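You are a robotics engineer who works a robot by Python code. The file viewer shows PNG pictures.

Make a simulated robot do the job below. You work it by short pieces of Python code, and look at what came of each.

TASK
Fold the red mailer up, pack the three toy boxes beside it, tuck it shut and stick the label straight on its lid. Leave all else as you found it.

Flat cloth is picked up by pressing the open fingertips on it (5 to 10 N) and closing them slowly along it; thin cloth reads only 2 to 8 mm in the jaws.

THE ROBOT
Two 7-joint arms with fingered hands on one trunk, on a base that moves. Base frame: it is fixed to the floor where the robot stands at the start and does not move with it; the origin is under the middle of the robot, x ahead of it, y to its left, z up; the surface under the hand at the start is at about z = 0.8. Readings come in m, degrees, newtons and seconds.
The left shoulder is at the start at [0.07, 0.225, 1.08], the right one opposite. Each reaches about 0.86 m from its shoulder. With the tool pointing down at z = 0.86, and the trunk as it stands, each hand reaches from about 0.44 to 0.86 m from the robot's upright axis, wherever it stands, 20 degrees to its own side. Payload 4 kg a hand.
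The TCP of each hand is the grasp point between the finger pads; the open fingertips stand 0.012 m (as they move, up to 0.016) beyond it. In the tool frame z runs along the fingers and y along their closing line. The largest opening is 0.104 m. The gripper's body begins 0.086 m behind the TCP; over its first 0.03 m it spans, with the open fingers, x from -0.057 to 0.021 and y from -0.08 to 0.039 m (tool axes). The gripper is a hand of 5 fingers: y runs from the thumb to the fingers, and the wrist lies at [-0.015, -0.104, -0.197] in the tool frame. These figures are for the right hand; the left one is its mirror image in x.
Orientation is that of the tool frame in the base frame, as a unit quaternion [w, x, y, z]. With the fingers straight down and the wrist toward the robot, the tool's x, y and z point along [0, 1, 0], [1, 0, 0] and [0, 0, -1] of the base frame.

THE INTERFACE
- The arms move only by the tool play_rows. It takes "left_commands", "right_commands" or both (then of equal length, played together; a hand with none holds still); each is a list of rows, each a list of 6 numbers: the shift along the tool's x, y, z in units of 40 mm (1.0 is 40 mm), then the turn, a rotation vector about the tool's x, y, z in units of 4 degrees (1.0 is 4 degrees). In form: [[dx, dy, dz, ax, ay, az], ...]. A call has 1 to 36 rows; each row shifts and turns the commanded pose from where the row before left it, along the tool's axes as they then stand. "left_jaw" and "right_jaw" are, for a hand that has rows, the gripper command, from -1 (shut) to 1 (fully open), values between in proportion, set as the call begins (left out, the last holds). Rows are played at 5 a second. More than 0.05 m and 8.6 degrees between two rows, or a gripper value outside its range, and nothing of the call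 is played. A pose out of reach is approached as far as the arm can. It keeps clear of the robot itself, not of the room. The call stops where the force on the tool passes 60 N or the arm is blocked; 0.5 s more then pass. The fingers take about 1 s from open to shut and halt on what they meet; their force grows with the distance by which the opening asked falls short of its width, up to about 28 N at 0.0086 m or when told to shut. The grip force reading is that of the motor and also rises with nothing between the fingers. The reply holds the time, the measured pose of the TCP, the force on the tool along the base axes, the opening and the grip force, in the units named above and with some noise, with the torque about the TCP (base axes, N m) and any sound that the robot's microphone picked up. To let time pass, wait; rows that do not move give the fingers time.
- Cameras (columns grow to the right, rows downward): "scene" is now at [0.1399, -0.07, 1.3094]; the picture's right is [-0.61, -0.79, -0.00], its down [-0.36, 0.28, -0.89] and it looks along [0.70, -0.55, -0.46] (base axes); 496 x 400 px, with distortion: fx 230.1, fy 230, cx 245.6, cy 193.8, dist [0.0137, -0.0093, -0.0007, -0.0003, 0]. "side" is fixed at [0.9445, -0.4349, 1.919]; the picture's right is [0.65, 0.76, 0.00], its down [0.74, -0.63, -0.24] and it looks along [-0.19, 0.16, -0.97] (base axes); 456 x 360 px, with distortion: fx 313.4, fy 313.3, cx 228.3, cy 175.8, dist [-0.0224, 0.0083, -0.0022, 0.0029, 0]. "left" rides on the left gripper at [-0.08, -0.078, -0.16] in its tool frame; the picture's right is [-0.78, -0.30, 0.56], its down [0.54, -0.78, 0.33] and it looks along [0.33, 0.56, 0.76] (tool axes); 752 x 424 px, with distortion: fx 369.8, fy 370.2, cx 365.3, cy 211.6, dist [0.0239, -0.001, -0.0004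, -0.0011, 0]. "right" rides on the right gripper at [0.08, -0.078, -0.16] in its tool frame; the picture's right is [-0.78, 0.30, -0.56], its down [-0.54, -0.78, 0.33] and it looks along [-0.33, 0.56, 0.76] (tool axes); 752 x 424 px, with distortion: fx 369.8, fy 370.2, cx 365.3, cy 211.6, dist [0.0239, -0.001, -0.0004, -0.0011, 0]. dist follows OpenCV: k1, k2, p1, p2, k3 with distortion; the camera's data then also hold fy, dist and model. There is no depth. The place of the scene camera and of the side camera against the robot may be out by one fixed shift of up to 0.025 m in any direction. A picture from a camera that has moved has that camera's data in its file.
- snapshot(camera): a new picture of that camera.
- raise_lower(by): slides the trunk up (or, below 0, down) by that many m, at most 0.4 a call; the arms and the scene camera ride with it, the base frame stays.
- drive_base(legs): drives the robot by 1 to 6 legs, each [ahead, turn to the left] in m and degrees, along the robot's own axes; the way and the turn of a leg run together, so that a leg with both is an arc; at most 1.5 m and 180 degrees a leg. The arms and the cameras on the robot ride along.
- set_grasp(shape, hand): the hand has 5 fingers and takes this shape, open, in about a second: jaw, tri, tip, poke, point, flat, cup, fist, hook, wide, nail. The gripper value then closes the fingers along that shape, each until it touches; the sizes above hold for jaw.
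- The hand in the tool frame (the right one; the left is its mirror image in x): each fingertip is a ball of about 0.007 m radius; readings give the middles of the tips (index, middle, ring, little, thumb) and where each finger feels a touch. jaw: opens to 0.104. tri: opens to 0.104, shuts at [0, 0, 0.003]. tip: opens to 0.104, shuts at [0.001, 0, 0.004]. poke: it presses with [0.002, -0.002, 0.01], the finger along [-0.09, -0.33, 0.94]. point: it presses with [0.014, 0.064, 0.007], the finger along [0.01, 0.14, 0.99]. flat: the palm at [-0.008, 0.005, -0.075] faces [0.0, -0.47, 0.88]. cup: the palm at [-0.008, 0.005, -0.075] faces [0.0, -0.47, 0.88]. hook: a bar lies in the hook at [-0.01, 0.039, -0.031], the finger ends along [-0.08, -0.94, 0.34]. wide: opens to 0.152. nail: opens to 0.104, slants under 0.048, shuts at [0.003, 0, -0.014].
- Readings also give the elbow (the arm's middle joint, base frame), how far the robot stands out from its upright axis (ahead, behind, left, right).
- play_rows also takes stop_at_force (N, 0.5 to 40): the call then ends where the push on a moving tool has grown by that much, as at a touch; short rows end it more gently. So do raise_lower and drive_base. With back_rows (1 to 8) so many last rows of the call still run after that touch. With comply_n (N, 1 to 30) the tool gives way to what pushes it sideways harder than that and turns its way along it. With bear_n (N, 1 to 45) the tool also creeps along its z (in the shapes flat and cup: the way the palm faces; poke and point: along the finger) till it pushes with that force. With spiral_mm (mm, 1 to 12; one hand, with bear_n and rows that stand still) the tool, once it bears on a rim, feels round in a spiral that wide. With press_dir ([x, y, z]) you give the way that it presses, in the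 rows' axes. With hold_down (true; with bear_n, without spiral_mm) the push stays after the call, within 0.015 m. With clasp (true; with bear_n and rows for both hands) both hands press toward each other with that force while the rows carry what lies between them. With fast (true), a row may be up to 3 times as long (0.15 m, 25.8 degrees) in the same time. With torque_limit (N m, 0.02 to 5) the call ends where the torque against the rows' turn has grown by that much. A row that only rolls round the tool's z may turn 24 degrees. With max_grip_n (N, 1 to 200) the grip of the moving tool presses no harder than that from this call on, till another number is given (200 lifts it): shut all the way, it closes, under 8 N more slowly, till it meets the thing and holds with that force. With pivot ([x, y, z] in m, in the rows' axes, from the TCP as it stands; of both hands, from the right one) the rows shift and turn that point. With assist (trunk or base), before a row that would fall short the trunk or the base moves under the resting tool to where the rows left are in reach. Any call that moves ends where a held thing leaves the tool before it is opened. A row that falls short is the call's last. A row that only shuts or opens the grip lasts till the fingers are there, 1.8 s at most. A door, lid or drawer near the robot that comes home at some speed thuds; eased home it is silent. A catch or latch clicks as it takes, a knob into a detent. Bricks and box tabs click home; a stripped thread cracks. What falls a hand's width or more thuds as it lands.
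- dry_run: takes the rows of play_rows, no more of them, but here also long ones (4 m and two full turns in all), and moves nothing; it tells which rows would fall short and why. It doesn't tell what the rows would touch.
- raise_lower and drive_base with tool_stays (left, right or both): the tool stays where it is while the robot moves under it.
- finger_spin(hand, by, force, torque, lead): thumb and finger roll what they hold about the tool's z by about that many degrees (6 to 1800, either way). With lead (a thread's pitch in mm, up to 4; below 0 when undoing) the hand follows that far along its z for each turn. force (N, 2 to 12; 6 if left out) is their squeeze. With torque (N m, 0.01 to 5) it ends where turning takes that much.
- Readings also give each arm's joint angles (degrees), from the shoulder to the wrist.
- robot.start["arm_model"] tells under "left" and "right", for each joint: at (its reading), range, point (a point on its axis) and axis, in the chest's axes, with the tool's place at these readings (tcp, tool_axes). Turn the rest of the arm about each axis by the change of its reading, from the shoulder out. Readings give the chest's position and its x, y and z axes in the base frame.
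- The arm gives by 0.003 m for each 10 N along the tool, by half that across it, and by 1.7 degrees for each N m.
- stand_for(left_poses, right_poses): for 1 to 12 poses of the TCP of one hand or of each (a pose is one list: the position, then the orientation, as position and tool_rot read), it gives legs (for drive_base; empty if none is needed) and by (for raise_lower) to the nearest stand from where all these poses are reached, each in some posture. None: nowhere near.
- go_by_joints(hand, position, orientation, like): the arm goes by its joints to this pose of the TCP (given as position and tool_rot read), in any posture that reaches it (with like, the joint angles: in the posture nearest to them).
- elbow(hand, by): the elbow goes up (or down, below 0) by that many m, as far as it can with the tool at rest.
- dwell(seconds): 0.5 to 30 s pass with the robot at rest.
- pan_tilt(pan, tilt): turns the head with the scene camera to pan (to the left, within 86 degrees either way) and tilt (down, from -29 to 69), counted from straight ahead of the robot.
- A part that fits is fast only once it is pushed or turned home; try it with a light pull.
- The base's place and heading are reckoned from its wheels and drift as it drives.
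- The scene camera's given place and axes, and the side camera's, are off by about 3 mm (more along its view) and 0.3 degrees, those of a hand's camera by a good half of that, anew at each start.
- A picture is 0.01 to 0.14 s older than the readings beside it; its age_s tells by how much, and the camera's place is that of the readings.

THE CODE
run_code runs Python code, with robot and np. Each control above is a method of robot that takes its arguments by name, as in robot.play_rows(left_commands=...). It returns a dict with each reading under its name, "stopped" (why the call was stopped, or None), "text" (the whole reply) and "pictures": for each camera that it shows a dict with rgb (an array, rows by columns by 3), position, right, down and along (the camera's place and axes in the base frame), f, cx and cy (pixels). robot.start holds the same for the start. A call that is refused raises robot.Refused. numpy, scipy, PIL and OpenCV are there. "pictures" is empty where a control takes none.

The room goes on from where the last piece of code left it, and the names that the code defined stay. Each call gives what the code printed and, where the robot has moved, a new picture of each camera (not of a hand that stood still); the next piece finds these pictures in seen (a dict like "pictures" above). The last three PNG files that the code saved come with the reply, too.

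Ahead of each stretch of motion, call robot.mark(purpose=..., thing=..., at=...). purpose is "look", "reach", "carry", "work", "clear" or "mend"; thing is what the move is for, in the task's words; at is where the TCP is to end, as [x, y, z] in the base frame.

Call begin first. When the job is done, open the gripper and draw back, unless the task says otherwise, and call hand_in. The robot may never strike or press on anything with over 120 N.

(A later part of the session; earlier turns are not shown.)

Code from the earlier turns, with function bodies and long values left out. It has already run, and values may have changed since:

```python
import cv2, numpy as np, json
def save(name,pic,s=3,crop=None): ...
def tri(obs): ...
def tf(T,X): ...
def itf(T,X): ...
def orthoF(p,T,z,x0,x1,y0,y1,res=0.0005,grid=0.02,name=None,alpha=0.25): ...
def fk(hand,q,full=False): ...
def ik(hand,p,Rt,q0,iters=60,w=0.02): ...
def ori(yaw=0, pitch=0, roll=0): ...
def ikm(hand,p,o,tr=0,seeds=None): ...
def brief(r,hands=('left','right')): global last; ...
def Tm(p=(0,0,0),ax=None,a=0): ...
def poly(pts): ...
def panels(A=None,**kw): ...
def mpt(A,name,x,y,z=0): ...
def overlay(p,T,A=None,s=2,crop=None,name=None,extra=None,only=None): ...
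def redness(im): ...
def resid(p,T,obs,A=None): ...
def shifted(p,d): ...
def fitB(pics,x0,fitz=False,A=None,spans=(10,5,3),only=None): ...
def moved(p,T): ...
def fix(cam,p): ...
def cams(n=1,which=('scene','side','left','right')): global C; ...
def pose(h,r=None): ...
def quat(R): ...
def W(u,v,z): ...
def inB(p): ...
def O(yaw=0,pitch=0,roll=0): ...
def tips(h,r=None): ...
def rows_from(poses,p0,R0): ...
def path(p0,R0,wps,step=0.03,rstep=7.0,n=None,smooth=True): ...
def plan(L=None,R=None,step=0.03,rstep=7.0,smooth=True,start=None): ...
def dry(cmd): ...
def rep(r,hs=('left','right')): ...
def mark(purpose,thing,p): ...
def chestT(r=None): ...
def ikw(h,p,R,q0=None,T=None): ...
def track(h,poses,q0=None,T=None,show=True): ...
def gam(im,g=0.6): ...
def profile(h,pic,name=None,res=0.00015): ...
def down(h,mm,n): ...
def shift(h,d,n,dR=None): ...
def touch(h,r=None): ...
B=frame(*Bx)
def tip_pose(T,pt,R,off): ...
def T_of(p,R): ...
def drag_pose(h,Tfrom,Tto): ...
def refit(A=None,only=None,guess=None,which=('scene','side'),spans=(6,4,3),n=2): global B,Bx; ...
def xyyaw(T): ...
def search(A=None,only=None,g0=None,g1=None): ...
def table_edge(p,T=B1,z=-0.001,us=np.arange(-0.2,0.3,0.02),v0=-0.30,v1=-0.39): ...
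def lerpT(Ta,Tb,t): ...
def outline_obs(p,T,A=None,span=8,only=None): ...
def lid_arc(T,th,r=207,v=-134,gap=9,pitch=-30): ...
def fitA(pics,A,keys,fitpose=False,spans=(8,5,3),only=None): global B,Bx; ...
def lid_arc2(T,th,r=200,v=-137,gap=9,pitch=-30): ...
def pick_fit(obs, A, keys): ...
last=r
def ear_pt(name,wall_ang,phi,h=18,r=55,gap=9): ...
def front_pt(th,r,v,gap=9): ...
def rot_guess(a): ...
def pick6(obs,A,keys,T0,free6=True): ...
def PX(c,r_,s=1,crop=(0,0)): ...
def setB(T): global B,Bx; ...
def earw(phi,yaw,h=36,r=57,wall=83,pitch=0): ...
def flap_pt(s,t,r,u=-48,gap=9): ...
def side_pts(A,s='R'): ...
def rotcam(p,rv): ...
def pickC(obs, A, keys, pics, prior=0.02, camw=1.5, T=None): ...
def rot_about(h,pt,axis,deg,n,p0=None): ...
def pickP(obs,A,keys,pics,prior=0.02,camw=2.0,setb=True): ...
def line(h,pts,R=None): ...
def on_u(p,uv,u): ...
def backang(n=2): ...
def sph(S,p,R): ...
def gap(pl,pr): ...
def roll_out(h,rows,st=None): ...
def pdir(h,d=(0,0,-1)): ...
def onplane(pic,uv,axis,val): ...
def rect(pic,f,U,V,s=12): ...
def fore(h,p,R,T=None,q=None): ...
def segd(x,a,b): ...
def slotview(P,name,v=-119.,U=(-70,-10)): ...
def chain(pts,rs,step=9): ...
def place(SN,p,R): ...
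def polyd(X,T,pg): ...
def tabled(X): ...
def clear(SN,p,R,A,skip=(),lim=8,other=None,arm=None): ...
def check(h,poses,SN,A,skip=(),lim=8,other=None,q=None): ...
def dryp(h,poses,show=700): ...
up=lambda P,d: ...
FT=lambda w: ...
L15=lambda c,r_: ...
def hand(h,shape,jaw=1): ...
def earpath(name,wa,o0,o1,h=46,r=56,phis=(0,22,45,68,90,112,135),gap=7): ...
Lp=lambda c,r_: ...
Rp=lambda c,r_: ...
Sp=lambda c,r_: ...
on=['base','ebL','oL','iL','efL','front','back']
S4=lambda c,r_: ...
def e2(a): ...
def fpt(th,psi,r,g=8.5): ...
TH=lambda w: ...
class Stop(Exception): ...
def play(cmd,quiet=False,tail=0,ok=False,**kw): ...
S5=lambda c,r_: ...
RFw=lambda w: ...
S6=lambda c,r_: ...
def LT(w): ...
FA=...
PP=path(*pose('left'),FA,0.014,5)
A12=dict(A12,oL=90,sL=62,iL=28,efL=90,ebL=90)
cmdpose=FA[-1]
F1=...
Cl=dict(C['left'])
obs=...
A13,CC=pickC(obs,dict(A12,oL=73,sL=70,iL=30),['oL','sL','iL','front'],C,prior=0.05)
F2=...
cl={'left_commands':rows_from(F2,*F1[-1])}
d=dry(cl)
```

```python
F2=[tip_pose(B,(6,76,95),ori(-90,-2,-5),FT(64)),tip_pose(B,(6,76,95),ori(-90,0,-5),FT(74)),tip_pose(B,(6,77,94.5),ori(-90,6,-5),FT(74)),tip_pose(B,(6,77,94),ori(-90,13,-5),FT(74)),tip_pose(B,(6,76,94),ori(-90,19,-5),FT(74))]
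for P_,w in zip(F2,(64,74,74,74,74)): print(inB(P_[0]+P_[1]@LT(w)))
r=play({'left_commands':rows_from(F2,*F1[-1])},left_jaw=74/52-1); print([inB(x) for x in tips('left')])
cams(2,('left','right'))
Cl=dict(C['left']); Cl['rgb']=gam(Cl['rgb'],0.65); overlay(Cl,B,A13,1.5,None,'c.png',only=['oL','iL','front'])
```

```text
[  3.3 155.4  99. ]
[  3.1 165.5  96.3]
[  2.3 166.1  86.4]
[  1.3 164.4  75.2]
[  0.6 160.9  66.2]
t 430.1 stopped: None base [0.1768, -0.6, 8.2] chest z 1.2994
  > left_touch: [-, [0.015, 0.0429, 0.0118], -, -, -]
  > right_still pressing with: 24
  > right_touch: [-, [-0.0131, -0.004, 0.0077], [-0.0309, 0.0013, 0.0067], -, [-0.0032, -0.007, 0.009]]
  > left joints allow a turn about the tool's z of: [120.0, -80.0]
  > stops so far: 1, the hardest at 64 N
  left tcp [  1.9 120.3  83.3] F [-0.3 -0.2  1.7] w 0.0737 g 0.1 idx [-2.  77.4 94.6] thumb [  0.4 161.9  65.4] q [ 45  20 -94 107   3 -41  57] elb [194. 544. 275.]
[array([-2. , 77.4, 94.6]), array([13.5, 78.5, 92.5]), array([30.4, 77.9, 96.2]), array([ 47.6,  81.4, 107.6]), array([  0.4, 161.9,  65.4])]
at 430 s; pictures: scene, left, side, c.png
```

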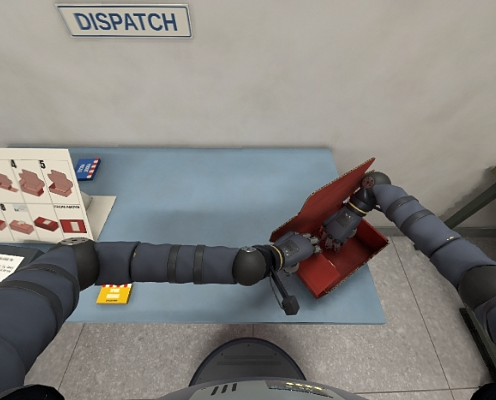

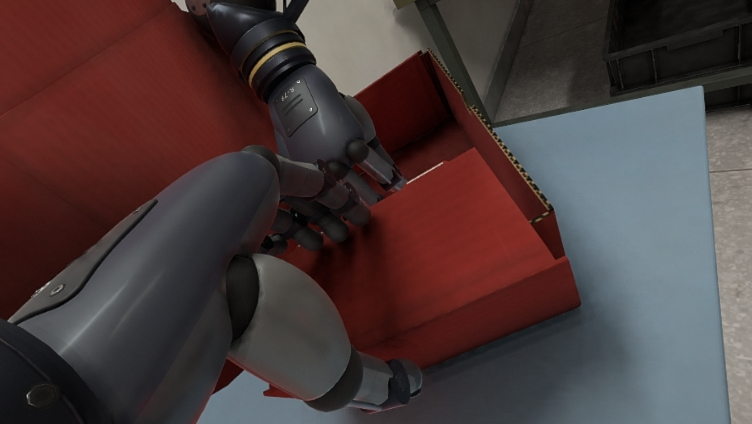

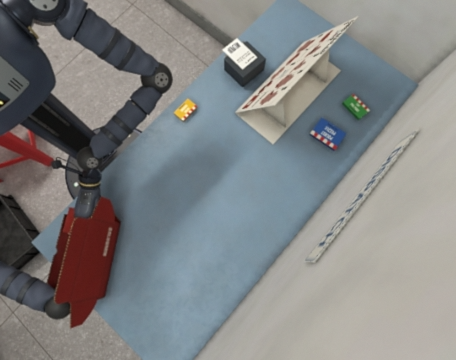

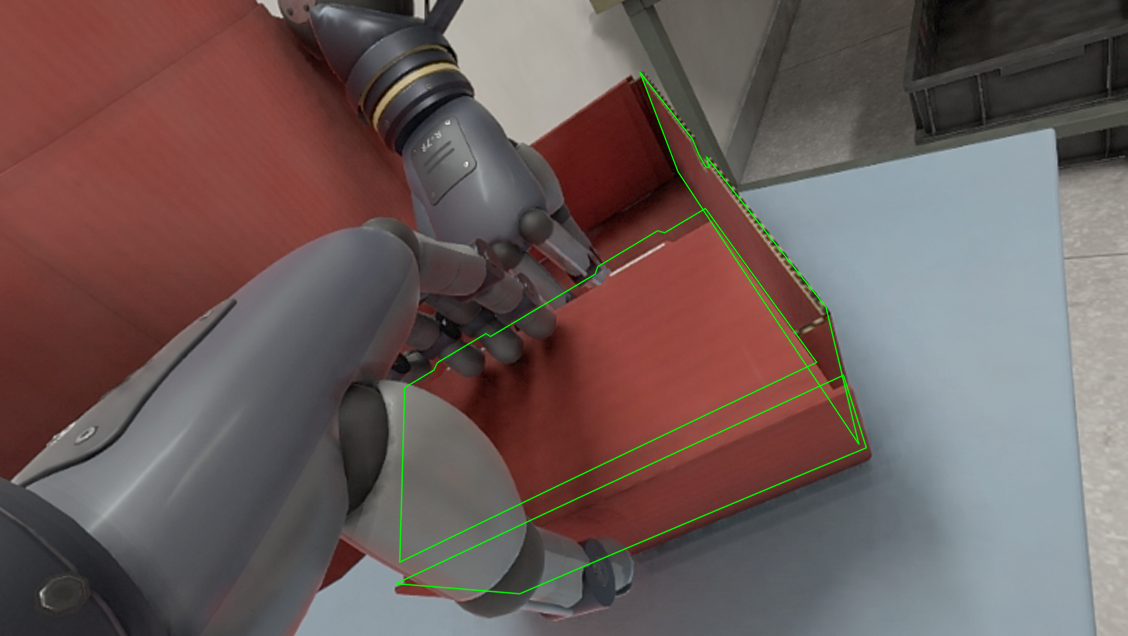

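```python
F3=[tip_pose(B,(6,77,94),ori(-90,19,-5),FT(60)),tip_pose(B,(6,76,93.5),ori(-90,19,-5),FT(46)),tip_pose(B,(6,75.5,92),ori(-90,19,-5),FT(46))]
print(inB(F3[-1][0]+F3[-1][1]@LT(46)))
mark('work','left inner wall of the mailer',W(3,104,45))
r=play({'left_commands':rows_from(F3,*F2[-1])},left_jaw=46/52-1); print([inB(x) for x in tips('left')])
cams(2,('left','right'))
Cl=dict(C['left']); Cl['rgb']=gam(Cl['rgb'],0.65); overlay(Cl,B,A12,1.5,None,'c.png',only=['oL','iL','front'])
```

```text
[  1.3 134.   73.3]
t 431.2 stopped: None base [0.1767, -0.6, 8.3] chest z 1.3008
  > left_touch: [[-0.0052, 0.0147, 0.0091], [0.0153, 0.0232, 0.0101], -, -, [-0.0007, -0.0181, 0.0037]]
  > right_still pressing with: 24
  > right_touch: [-, [-0.0126, -0.0046, 0.0069], [-0.0305, 0.0018, 0.007], -, [-0.0032, -0.0069, 0.0084]]
  > left joints allow a turn about the tool's z of: [120.0, -80.0]
  > stops so far: 1, the hardest at 64 N
  left tcp [  4.  110.2  83.3] F [-0.2 13.4  0.3] w 0.0369 g 15.1 idx [-1.4 95.  88.3] thumb [  2.7 130.9  73.8] q [ 46  18 -94 105   5 -41  58] elb [194. 531. 279.]
[array([-1.4, 95. , 88.3]), array([14.9, 85.2, 86.9]), array([31.7, 82.3, 90.3]), array([49.4, 85.1, 99.8]), array([  2.7, 130.9,  73.8])]
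at 431 s; pictures: scene, left, side, c.png
```

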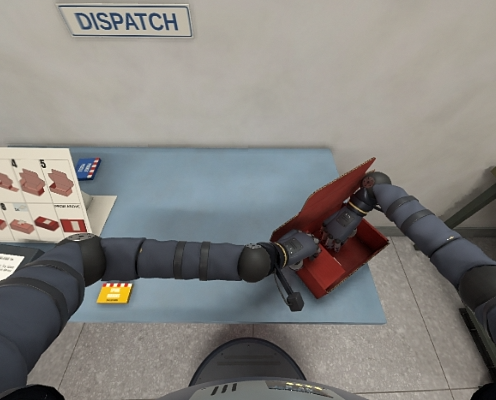

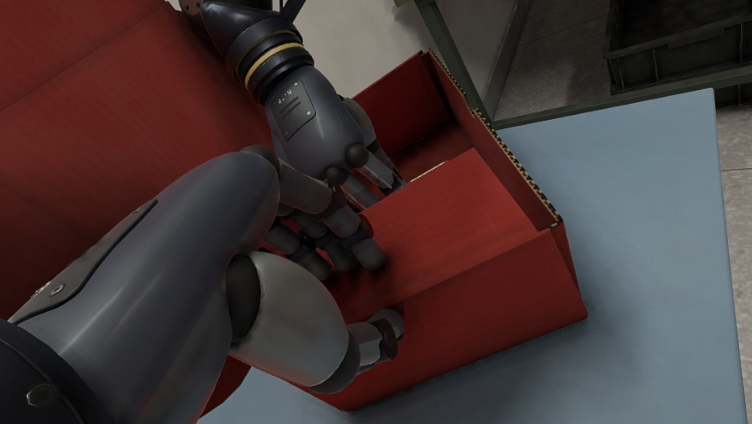

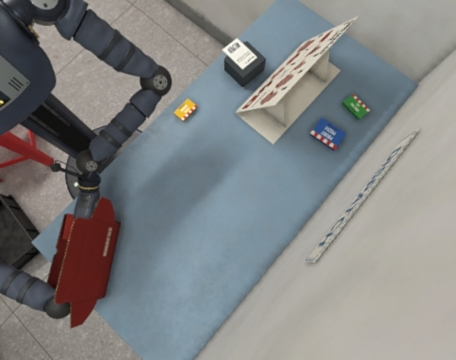

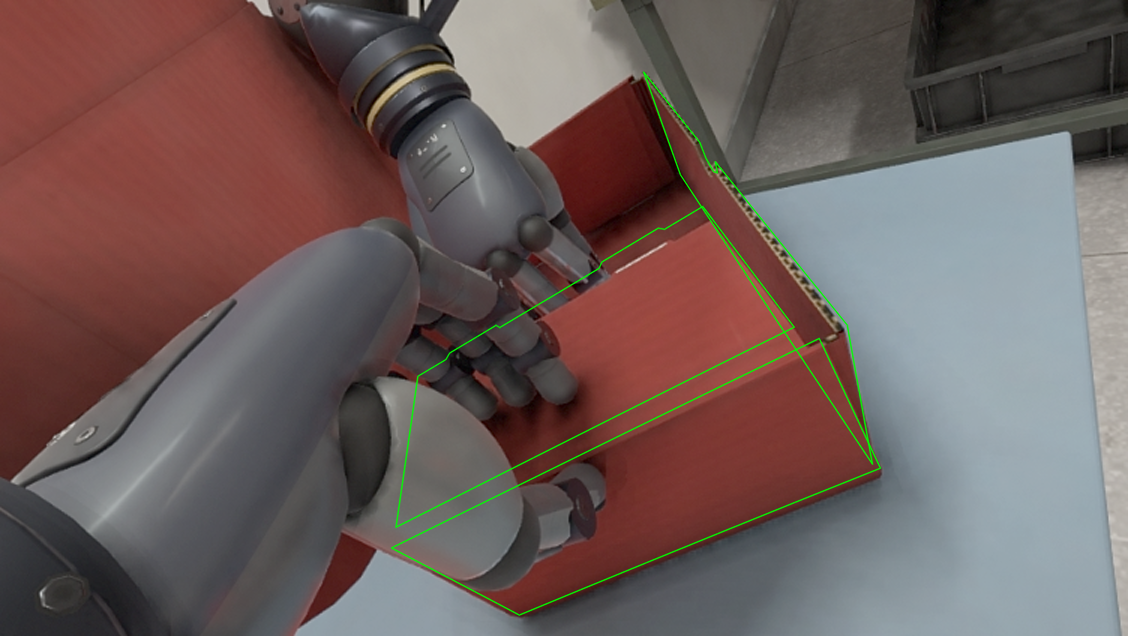

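```python
F4=[(W(3.5,113,74),O(-90,16,-5)),(W(3.5,115,63),O(-90,12,-5)),(W(3.5,116,52),O(-90,9,-5))]
r=play({'left_commands':rows_from(F4,*F3[-1])},max_grip_n=7,stop_at_force=20,ok=True); print([inB(x) for x in tips('left')])
cams(2,('left','right'))
A13=dict(A12,sL=75,iL=70)
overlay(C['right'],B,A13,1.5,None,'a.png',only=on)
Cl=dict(C['left']); Cl['rgb']=gam(Cl['rgb'],0.65); overlay(Cl,B,A13,1.5,None,'c.png',only=['oL','iL','front'])
```

```text
t 432.7 stopped: stopped in row 2 (left hand): the held thing left the tool; the commanded pose is now the measured one base [0.1768, -0.6, 8.2] chest z 1.3021
  > left_touch: [-, [0.0148, 0.0309, 0.012], -, -, -]
  > right_still pressing with: 24
  > right_touch: [-, [-0.0137, -0.0044, 0.0084], [-0.0304, 0.0019, 0.0067], -, [-0.003, -0.0067, 0.0097]]
  > left joints allow a turn about the tool's z of: [120.0, -80.0]
  > stops so far: 1, the hardest at 64 N
  > stopped in row 2 (left hand): the held thing left the tool; the commanded pose is now the measured one
  left tcp [  3.5 114.3  77.3] F [-0.2 -0.5  1.7] w 0.0459 g 0.0 idx [-2.3 85.2 81.6] thumb [  2.6 142.8  65.2] q [ 47  18 -95 105   7 -42  57] elb [192. 530. 278.]
[array([-2.3, 85.2, 81.6]), array([15.3, 82.4, 82.1]), array([31.1, 85. , 84.3]), array([48.5, 86.7, 94.7]), array([  2.6, 142.8,  65.2])]
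at 433 s; pictures: scene, left, side, a.png, c.png
```

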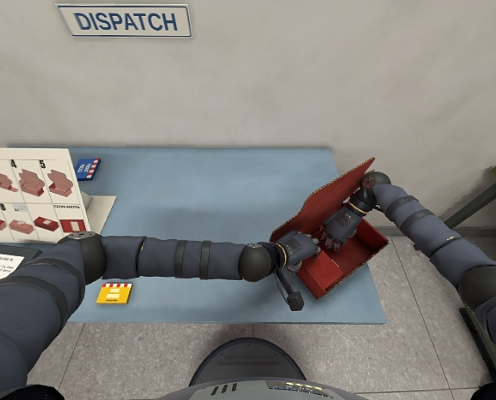

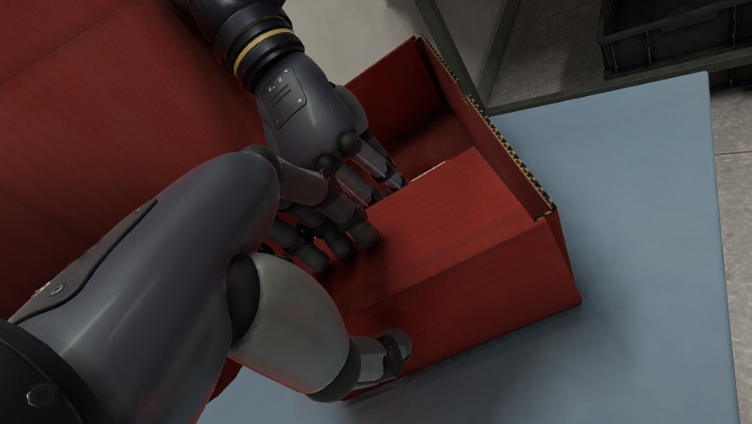

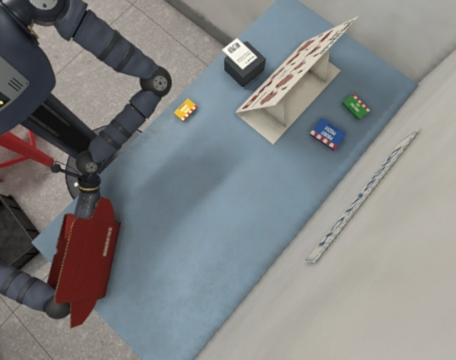

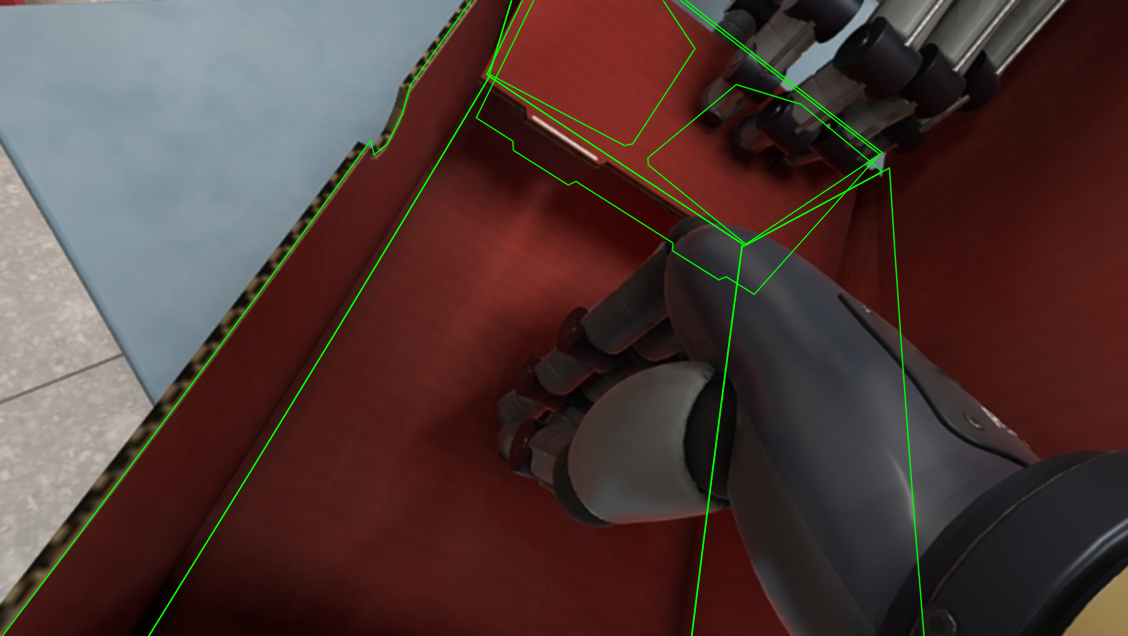

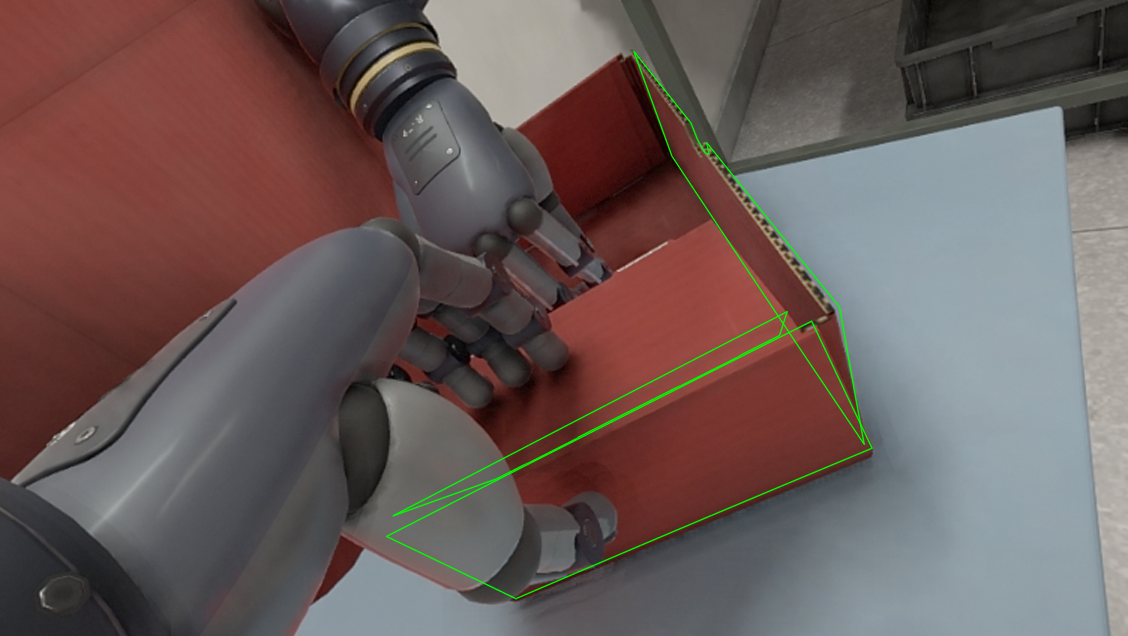

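```python
import time, inspect
cams(3)
print(A13)
for h in ('left','right'):
    p,R=pose(h); print(h,inB(p),[inB(x).round(1) for x in tips(h)])
print(last['text'])
save('a.png',C['scene'],2)
save('b.png',C['right'],1.5)
save('c.png',C['left'],1.5)
```

```text
{'back': 83.9, 'lid': 10.5, 'ebR': 90.0, 'front': 82.6, 'efR': 90.0, 'oR': 90.0, 'sR': 92.0, 'iR': 88.0, 'efL': 90, 'ebL': 90, 'oL': 90, 'sL': 75, 'iL': 70}
left [  3.5 114.3  77.3] [array([-2.3, 85.2, 81.6]), array([15.3, 82.4, 82.1]), array([31.1, 85. , 84.3]), array([48.5, 86.7, 94.7]), array([  2.6, 142.8,  65.2])]
right [ -5.5 -25.5  14.3] [array([-12.3, -22.4,  11. ]), array([  5.1, -26.6,  11.2]), array([ 21.8, -23. ,  11. ]), array([ 37.5, -20.5,  21.2]), array([ -6.9, -32.2,  11.1])]
clock: 432.7
left_position: [0.5708, -0.6875, 0.8783]
left_tool_rot: [0.15, 0.92, 0.362, 0.014]
left_wrist_force: [0.2, -0.5, 1.7]
left_wrist_torque: [-0.04, -0.08, -0.01]
left_gripper_width: 0.0459
left_grip_force: 0.0
left_shape: jaw
left_fingertips: [[-0.0063, 0.0289, 0.0047], [0.0112, 0.0322, 0.0037], [0.0268, 0.0308, -0.0004], [0.0433, 0.0326, -0.0122], [0.0002, -0.0308, 0.0034]]
left_touch: [-, [0.0148, 0.0309, 0.012], -, -, -]
left_joint angles: [46.9, 18.1, -95.0, 104.7, 6.7, -41.8, 56.6]
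left_elbow: [0.4323, -0.2527, 1.0794]
right_position: [0.6576, -0.7974, 0.8153]
right_tool_rot: [-0.057, -0.346, 0.936, -0.03]
right_wrist_force: [1.0, -6.0, 26.6]
right_still pressing with: 24
right_wrist_torque: [-0.09, -0.28, -0.03]
right_gripper_width: 0.0003
right_grip_force: 9.9
right_shape: jaw
right_fingertips: [[0.0064, 0.003, 0.0041], [-0.0109, -0.0008, 0.0017], [-0.0274, 0.0032, -0.0002], [-0.0416, 0.0059, -0.0124], [0.0008, -0.0067, 0.0034]]
right_touch: [-, [-0.0137, -0.0044, 0.0084], [-0.0304, 0.0019, 0.0067], -, [-0.003, -0.0067, 0.0097]]
right_joint angles: [33.8, 34.4, -41.4, 66.5, 79.9, -96.8, -104.6]
right_elbow: [0.4756, -0.9626, 1.0761]
left joints allow a turn about the tool's z of: [120.0, -80.0]
trunk travel left (down, up): [-0.795, 0.145]
robot x, y, heading: [0.1768, -0.6, 8.2]
stands out: [0.584, 0.27, 0.367, 0.478]
chest position: [0.178, -0.599, 1.3021]
chest axes: [[0.9894, 0.145, 0.0025], [-0.145, 0.9894, -0.0008], [-0.0026, 0.0005, 1.0]]
head pan, tilt: [0.0, 52.1]
stops so far: 1, the hardest at 64 N
stopped in row 2 (left hand): the held thing left the tool; the commanded pose is now the measured one
at 433 s; pictures: a.png, b.png, c.png
```

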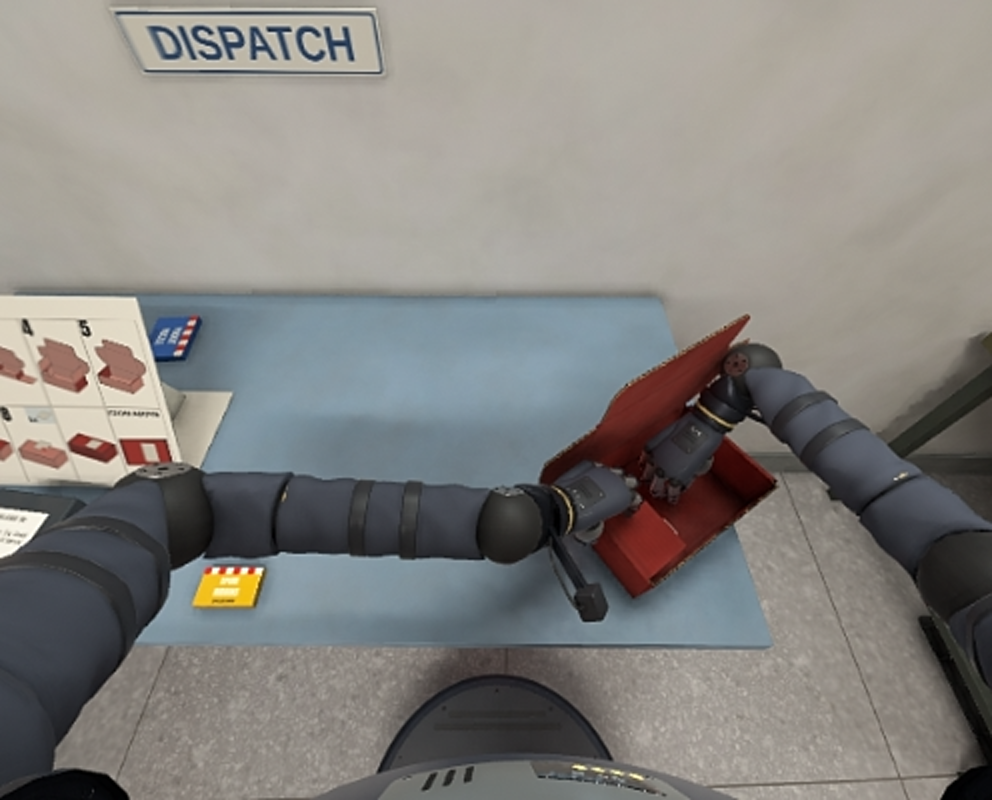

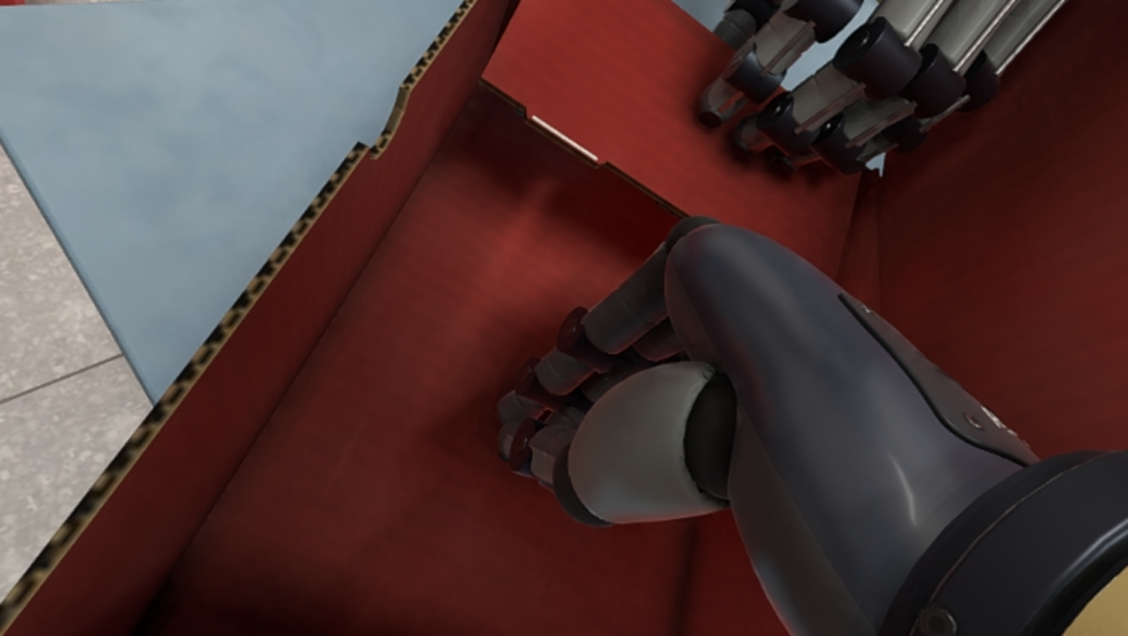

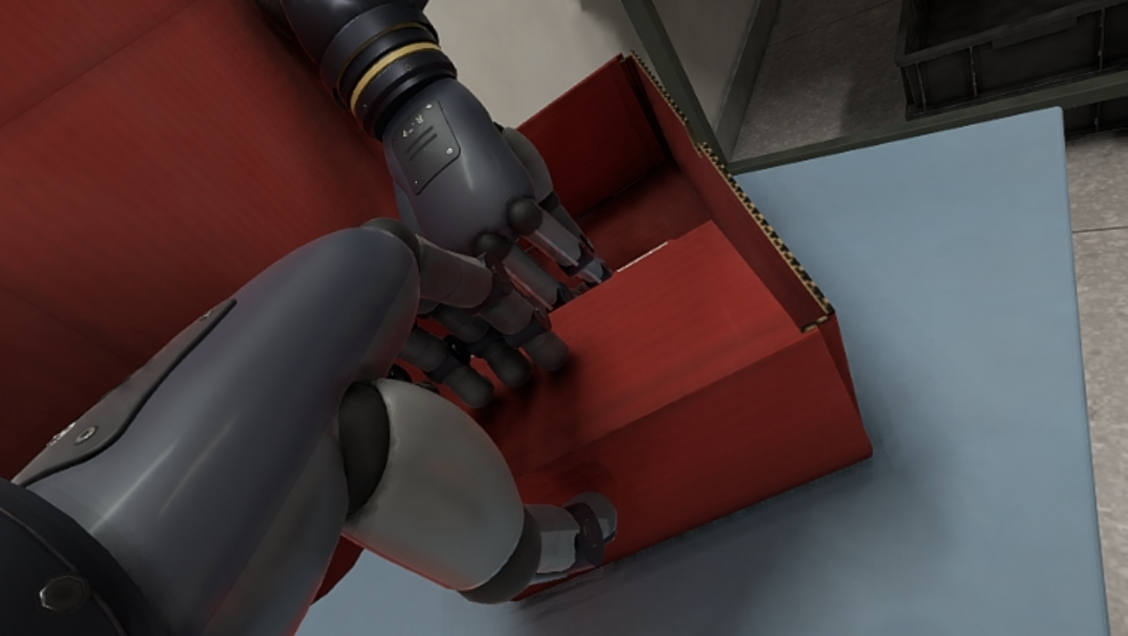

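```python
mark('work','left inner wall of the red mailer',W(3,123.5,24))
cmd=plan(L=[(W(3.5,107,66),O(-90,13,-5)),(W(3.5,105,45),O(-90,8,-5))],step=0.008,rstep=3)
print(len(cmd['left_commands']))
r=play(cmd,ok=True,stop_at_force=14)
print(r['left_touch'])
cams(2,('left','right'))
save('b.png',C['right'],1.5)
save('c.png',C['left'],1.5)
```

```text
5
t 434.6 stopped: None base [0.1768, -0.6, 8.2] chest z 1.3022
  > left_touch: [-, [0.0149, 0.0288, 0.0119], -, -, -]
  > right_still pressing with: 24
  > right_touch: [-, [-0.0131, -0.0038, 0.008], [-0.0305, 0.001, 0.0065], -, [-0.0028, -0.0072, 0.0089]]
  > left joints allow a turn about the tool's z of: [40.0, -70.0]
  > stops so far: 1, the hardest at 64 N
  left tcp [  1.7 103.7  44. ] F [ 0.7 -0.1  2.2] w 0.0457 g 0.1 idx [-4.8 73.9 45. ] thumb [  1.6 135.3  37.3] q [ 51  12 -99  96  19 -43  52] elb [191. 492. 295.]
[None, [0.0149, 0.0288, 0.0119], None, None, None]
at 435 s; pictures: scene, left, side, b.png, c.png
```

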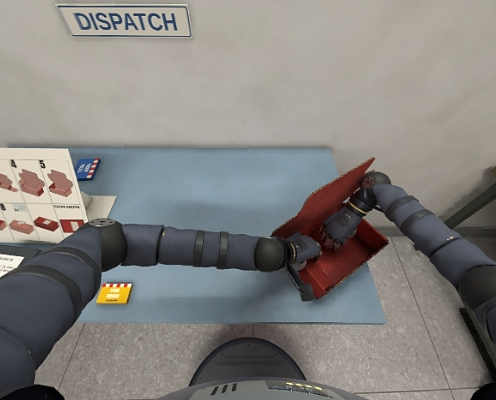

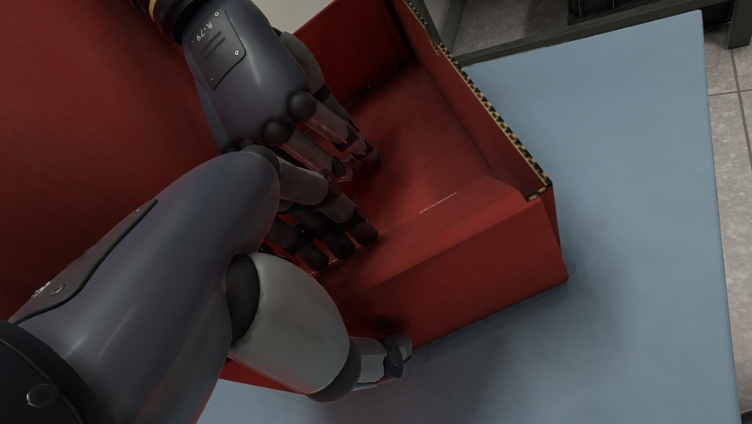

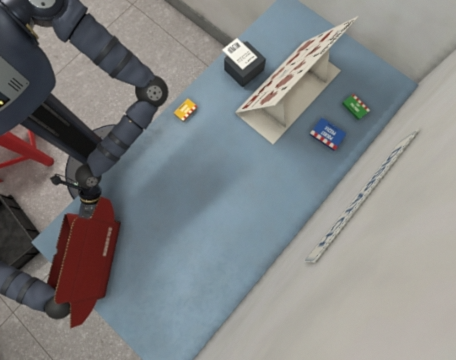

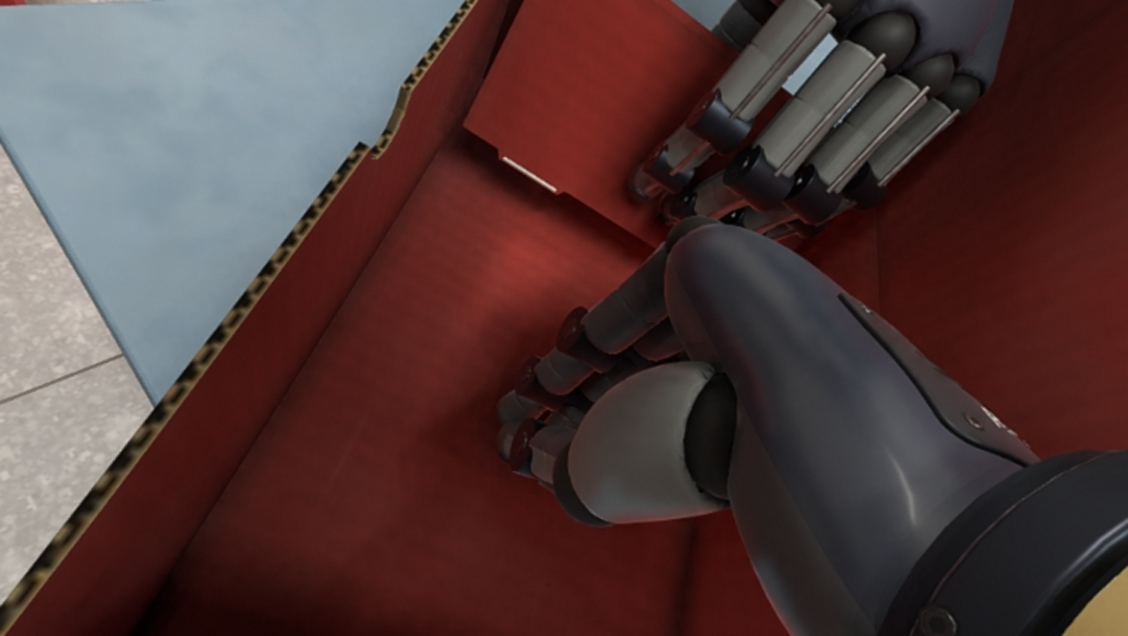

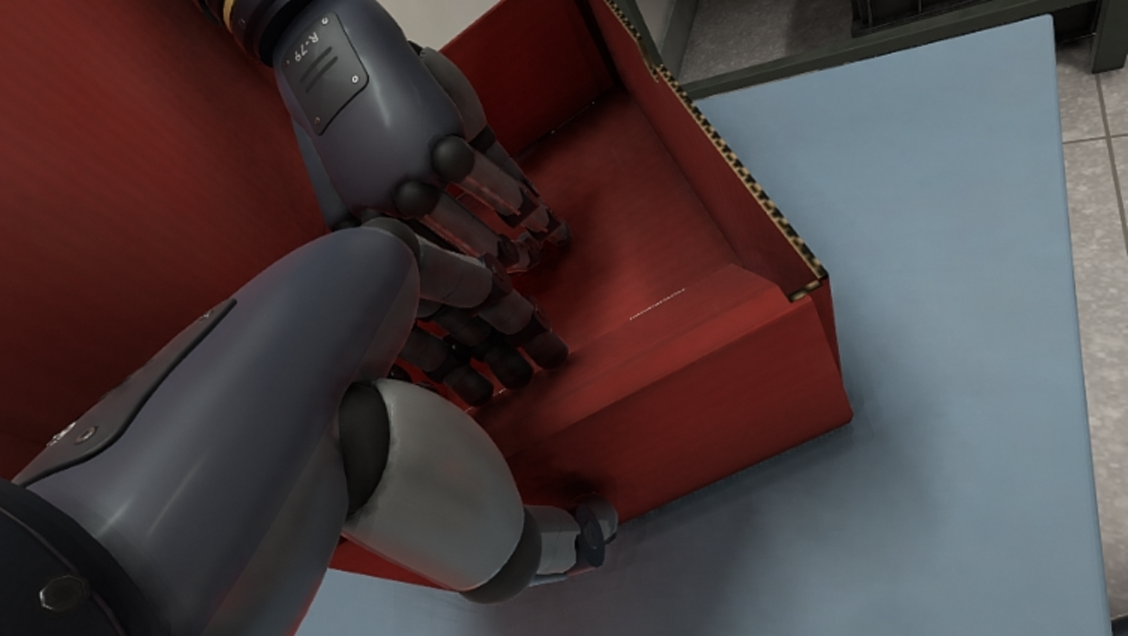

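```python
cmd=plan(L=[(W(3.5,114,31),O(-90,6,-5)),(W(3.5,123,24),O(-90,4,-5))],step=0.007,rstep=3)
print(len(cmd['left_commands']))
r=play(cmd,ok=True,tail=3,left_jaw=-1,max_grip_n=7)
print(r['left_touch'],[inB(x).round(1) for x in tips('left')])
cams(2,('left','right'))
save('b.png',C['right'],1.5)
save('c.png',C['left'],1.5)
```

```text
5
t 435.8 stopped: stopped in row 4 (left hand): the held thing left the tool; the commanded pose is now the measured one base [0.1768, -0.6, 8.2] chest z 1.3021
  > left_touch: [[-0.0051, 0.0179, 0.0062], [0.0113, 0.0187, 0.0063], -, -, [0.0002, -0.0157, 0.0031]]
  > right_still pressing with: 24
  > right_touch: [-, [-0.0129, -0.0039, 0.008], [-0.0308, 0.0005, 0.0069], -, [-0.0034, -0.006, 0.0081]]
  > left joints allow a turn about the tool's z of: [40.0, -70.0]
  > stops so far: 1, the hardest at 64 N
  > stopped in row 4 (left hand): the held thing left the tool; the commanded pose is now the measured one
  left tcp [  2.4 111.2  33.6] F [-1.  -0.2  0.7] w 0.0349 g 7.2 idx [-4.  87.4 32.4] thumb [  1.1 133.1  28.8] q [ 51  13 -99  96  20 -42  52] elb [193. 497. 292.]
[[-0.0051, 0.0179, 0.0062], [0.0113, 0.0187, 0.0063], None, None, [0.0002, -0.0157, 0.0031]] [array([-4. , 87.4, 32.4]), array([13. , 85.8, 32.1]), array([29.4, 85. , 34.2]), array([45.5, 89.2, 44.7]), array([  1.1, 133.1,  28.8])]
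at 436 s; pictures: scene, left, side, b.png, c.png
```

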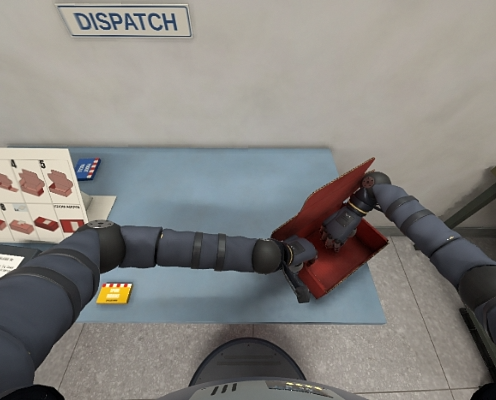

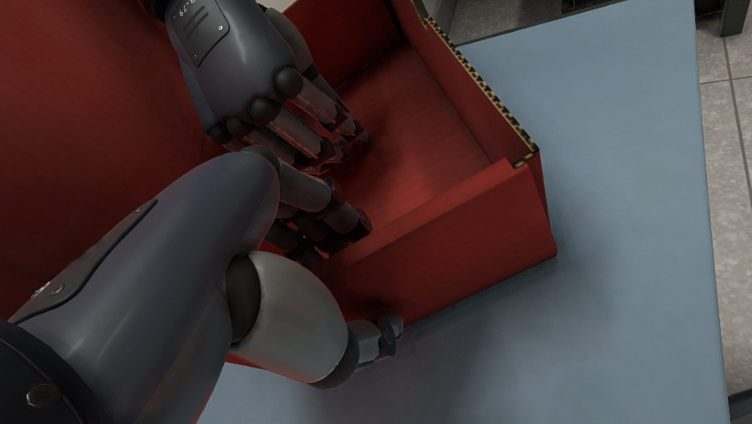

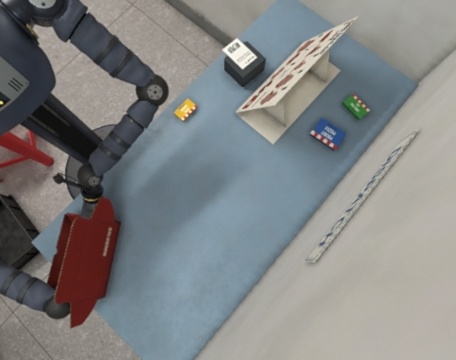

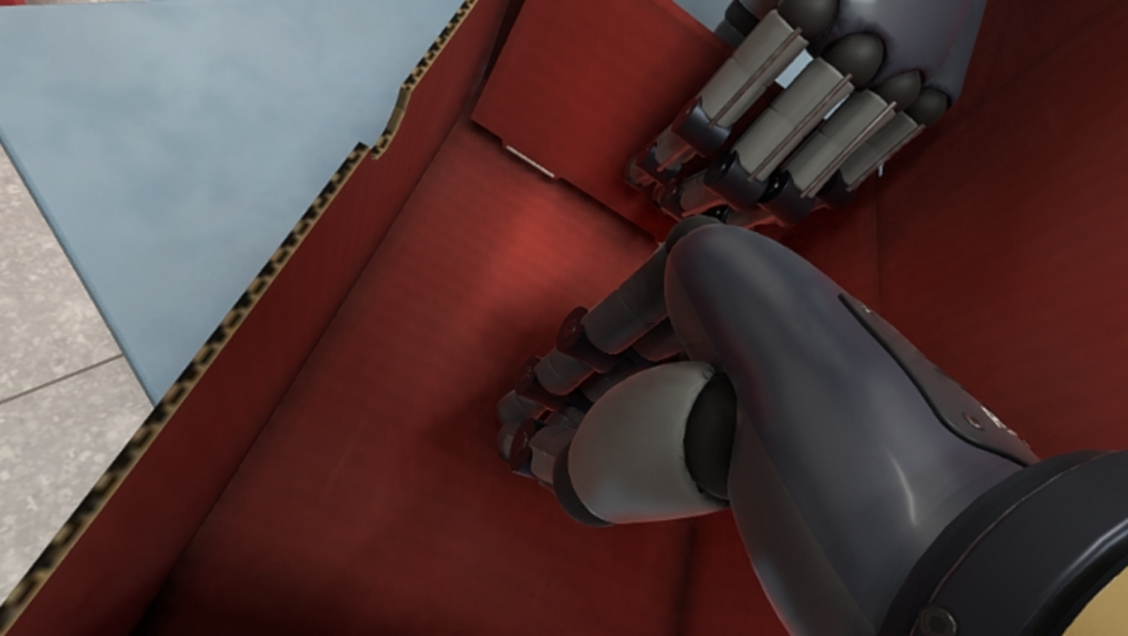

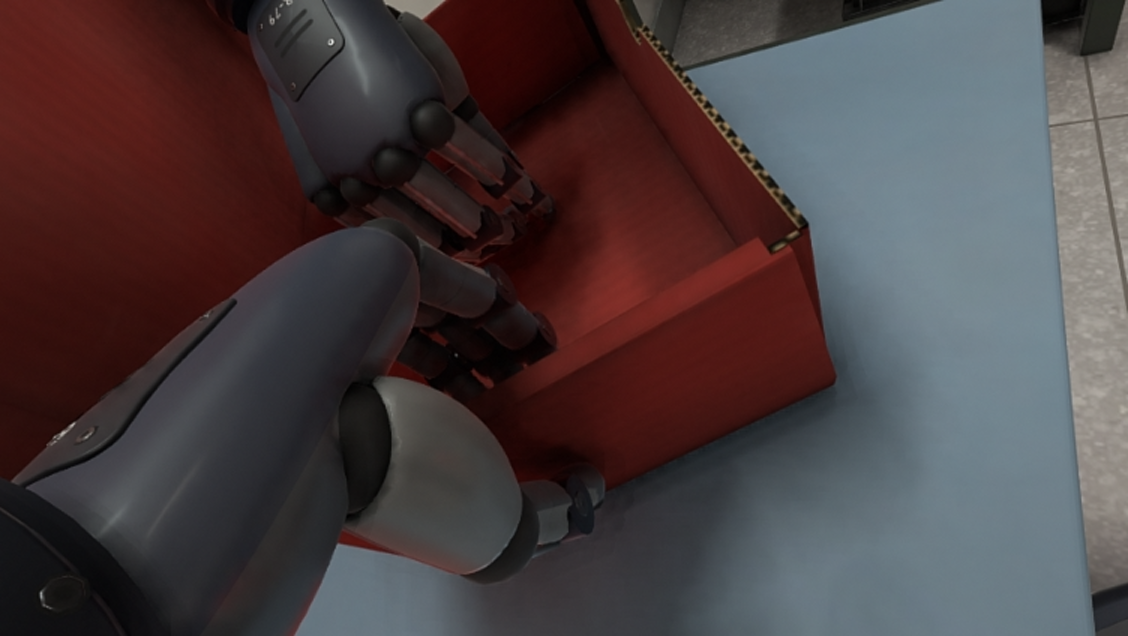

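```python
cmd=plan(L=[(W(3.5,124,24),O(-90,4,-5))],step=0.005,rstep=3)
print(len(cmd['left_commands']))
r=play(cmd,ok=True,tail=3,left_jaw=-1,max_grip_n=10)
print(r['left_touch'],[inB(x).round(1) for x in tips('left')])
cams(2,('left','right'))
save('b.png',C['right'],1.5)
save('c.png',C['left'],1.5)
```

```text
4
t 438.0 stopped: None base [0.1769, -0.6, 8.2] chest z 1.2996
  > left_mean force: [5.24, -5.06, 8.61]
  > left_touch: [[-0.0059, 0.0148, 0.0049], [0.0114, 0.0157, 0.0048], -, [0.0431, 0.0126, -0.0105], [-0.0018, -0.0075, 0.0022]]
  > right_mean force: [1.43, -3.58, 25.97]
  > right_still pressing with: 24
  > right_touch: [-, [-0.0126, -0.0032, 0.008], [-0.0311, 0.0015, 0.0072], -, [-0.003, -0.0068, 0.0096]]
  > left joints allow a turn about the tool's z of: [40.0, -80.0]
  > stops so far: 1, the hardest at 64 N
  left tcp [  5.  119.2  31.6] F [ 0.8 -8.2  8.1] w 0.0243 g 10.3 idx [ -1.6 100.   29.5] thumb [  3.9 132.8  29.4] q [  51   13 -100   96   21  -43   51] elb [195. 497. 291.]
[[-0.0059, 0.0148, 0.0049], [0.0114, 0.0157, 0.0048], None, [0.0431, 0.0126, -0.0105], [-0.0018, -0.0075, 0.0022]] [array([ -1.6, 100. ,  29.5]), array([16.4, 99. , 28.3]), array([31.8, 92.8, 31.4]), array([ 49.3, 102.2,  41.4]), array([  3.9, 132.8,  29.4])]
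at 438 s; pictures: scene, left, side, b.png, c.png
```

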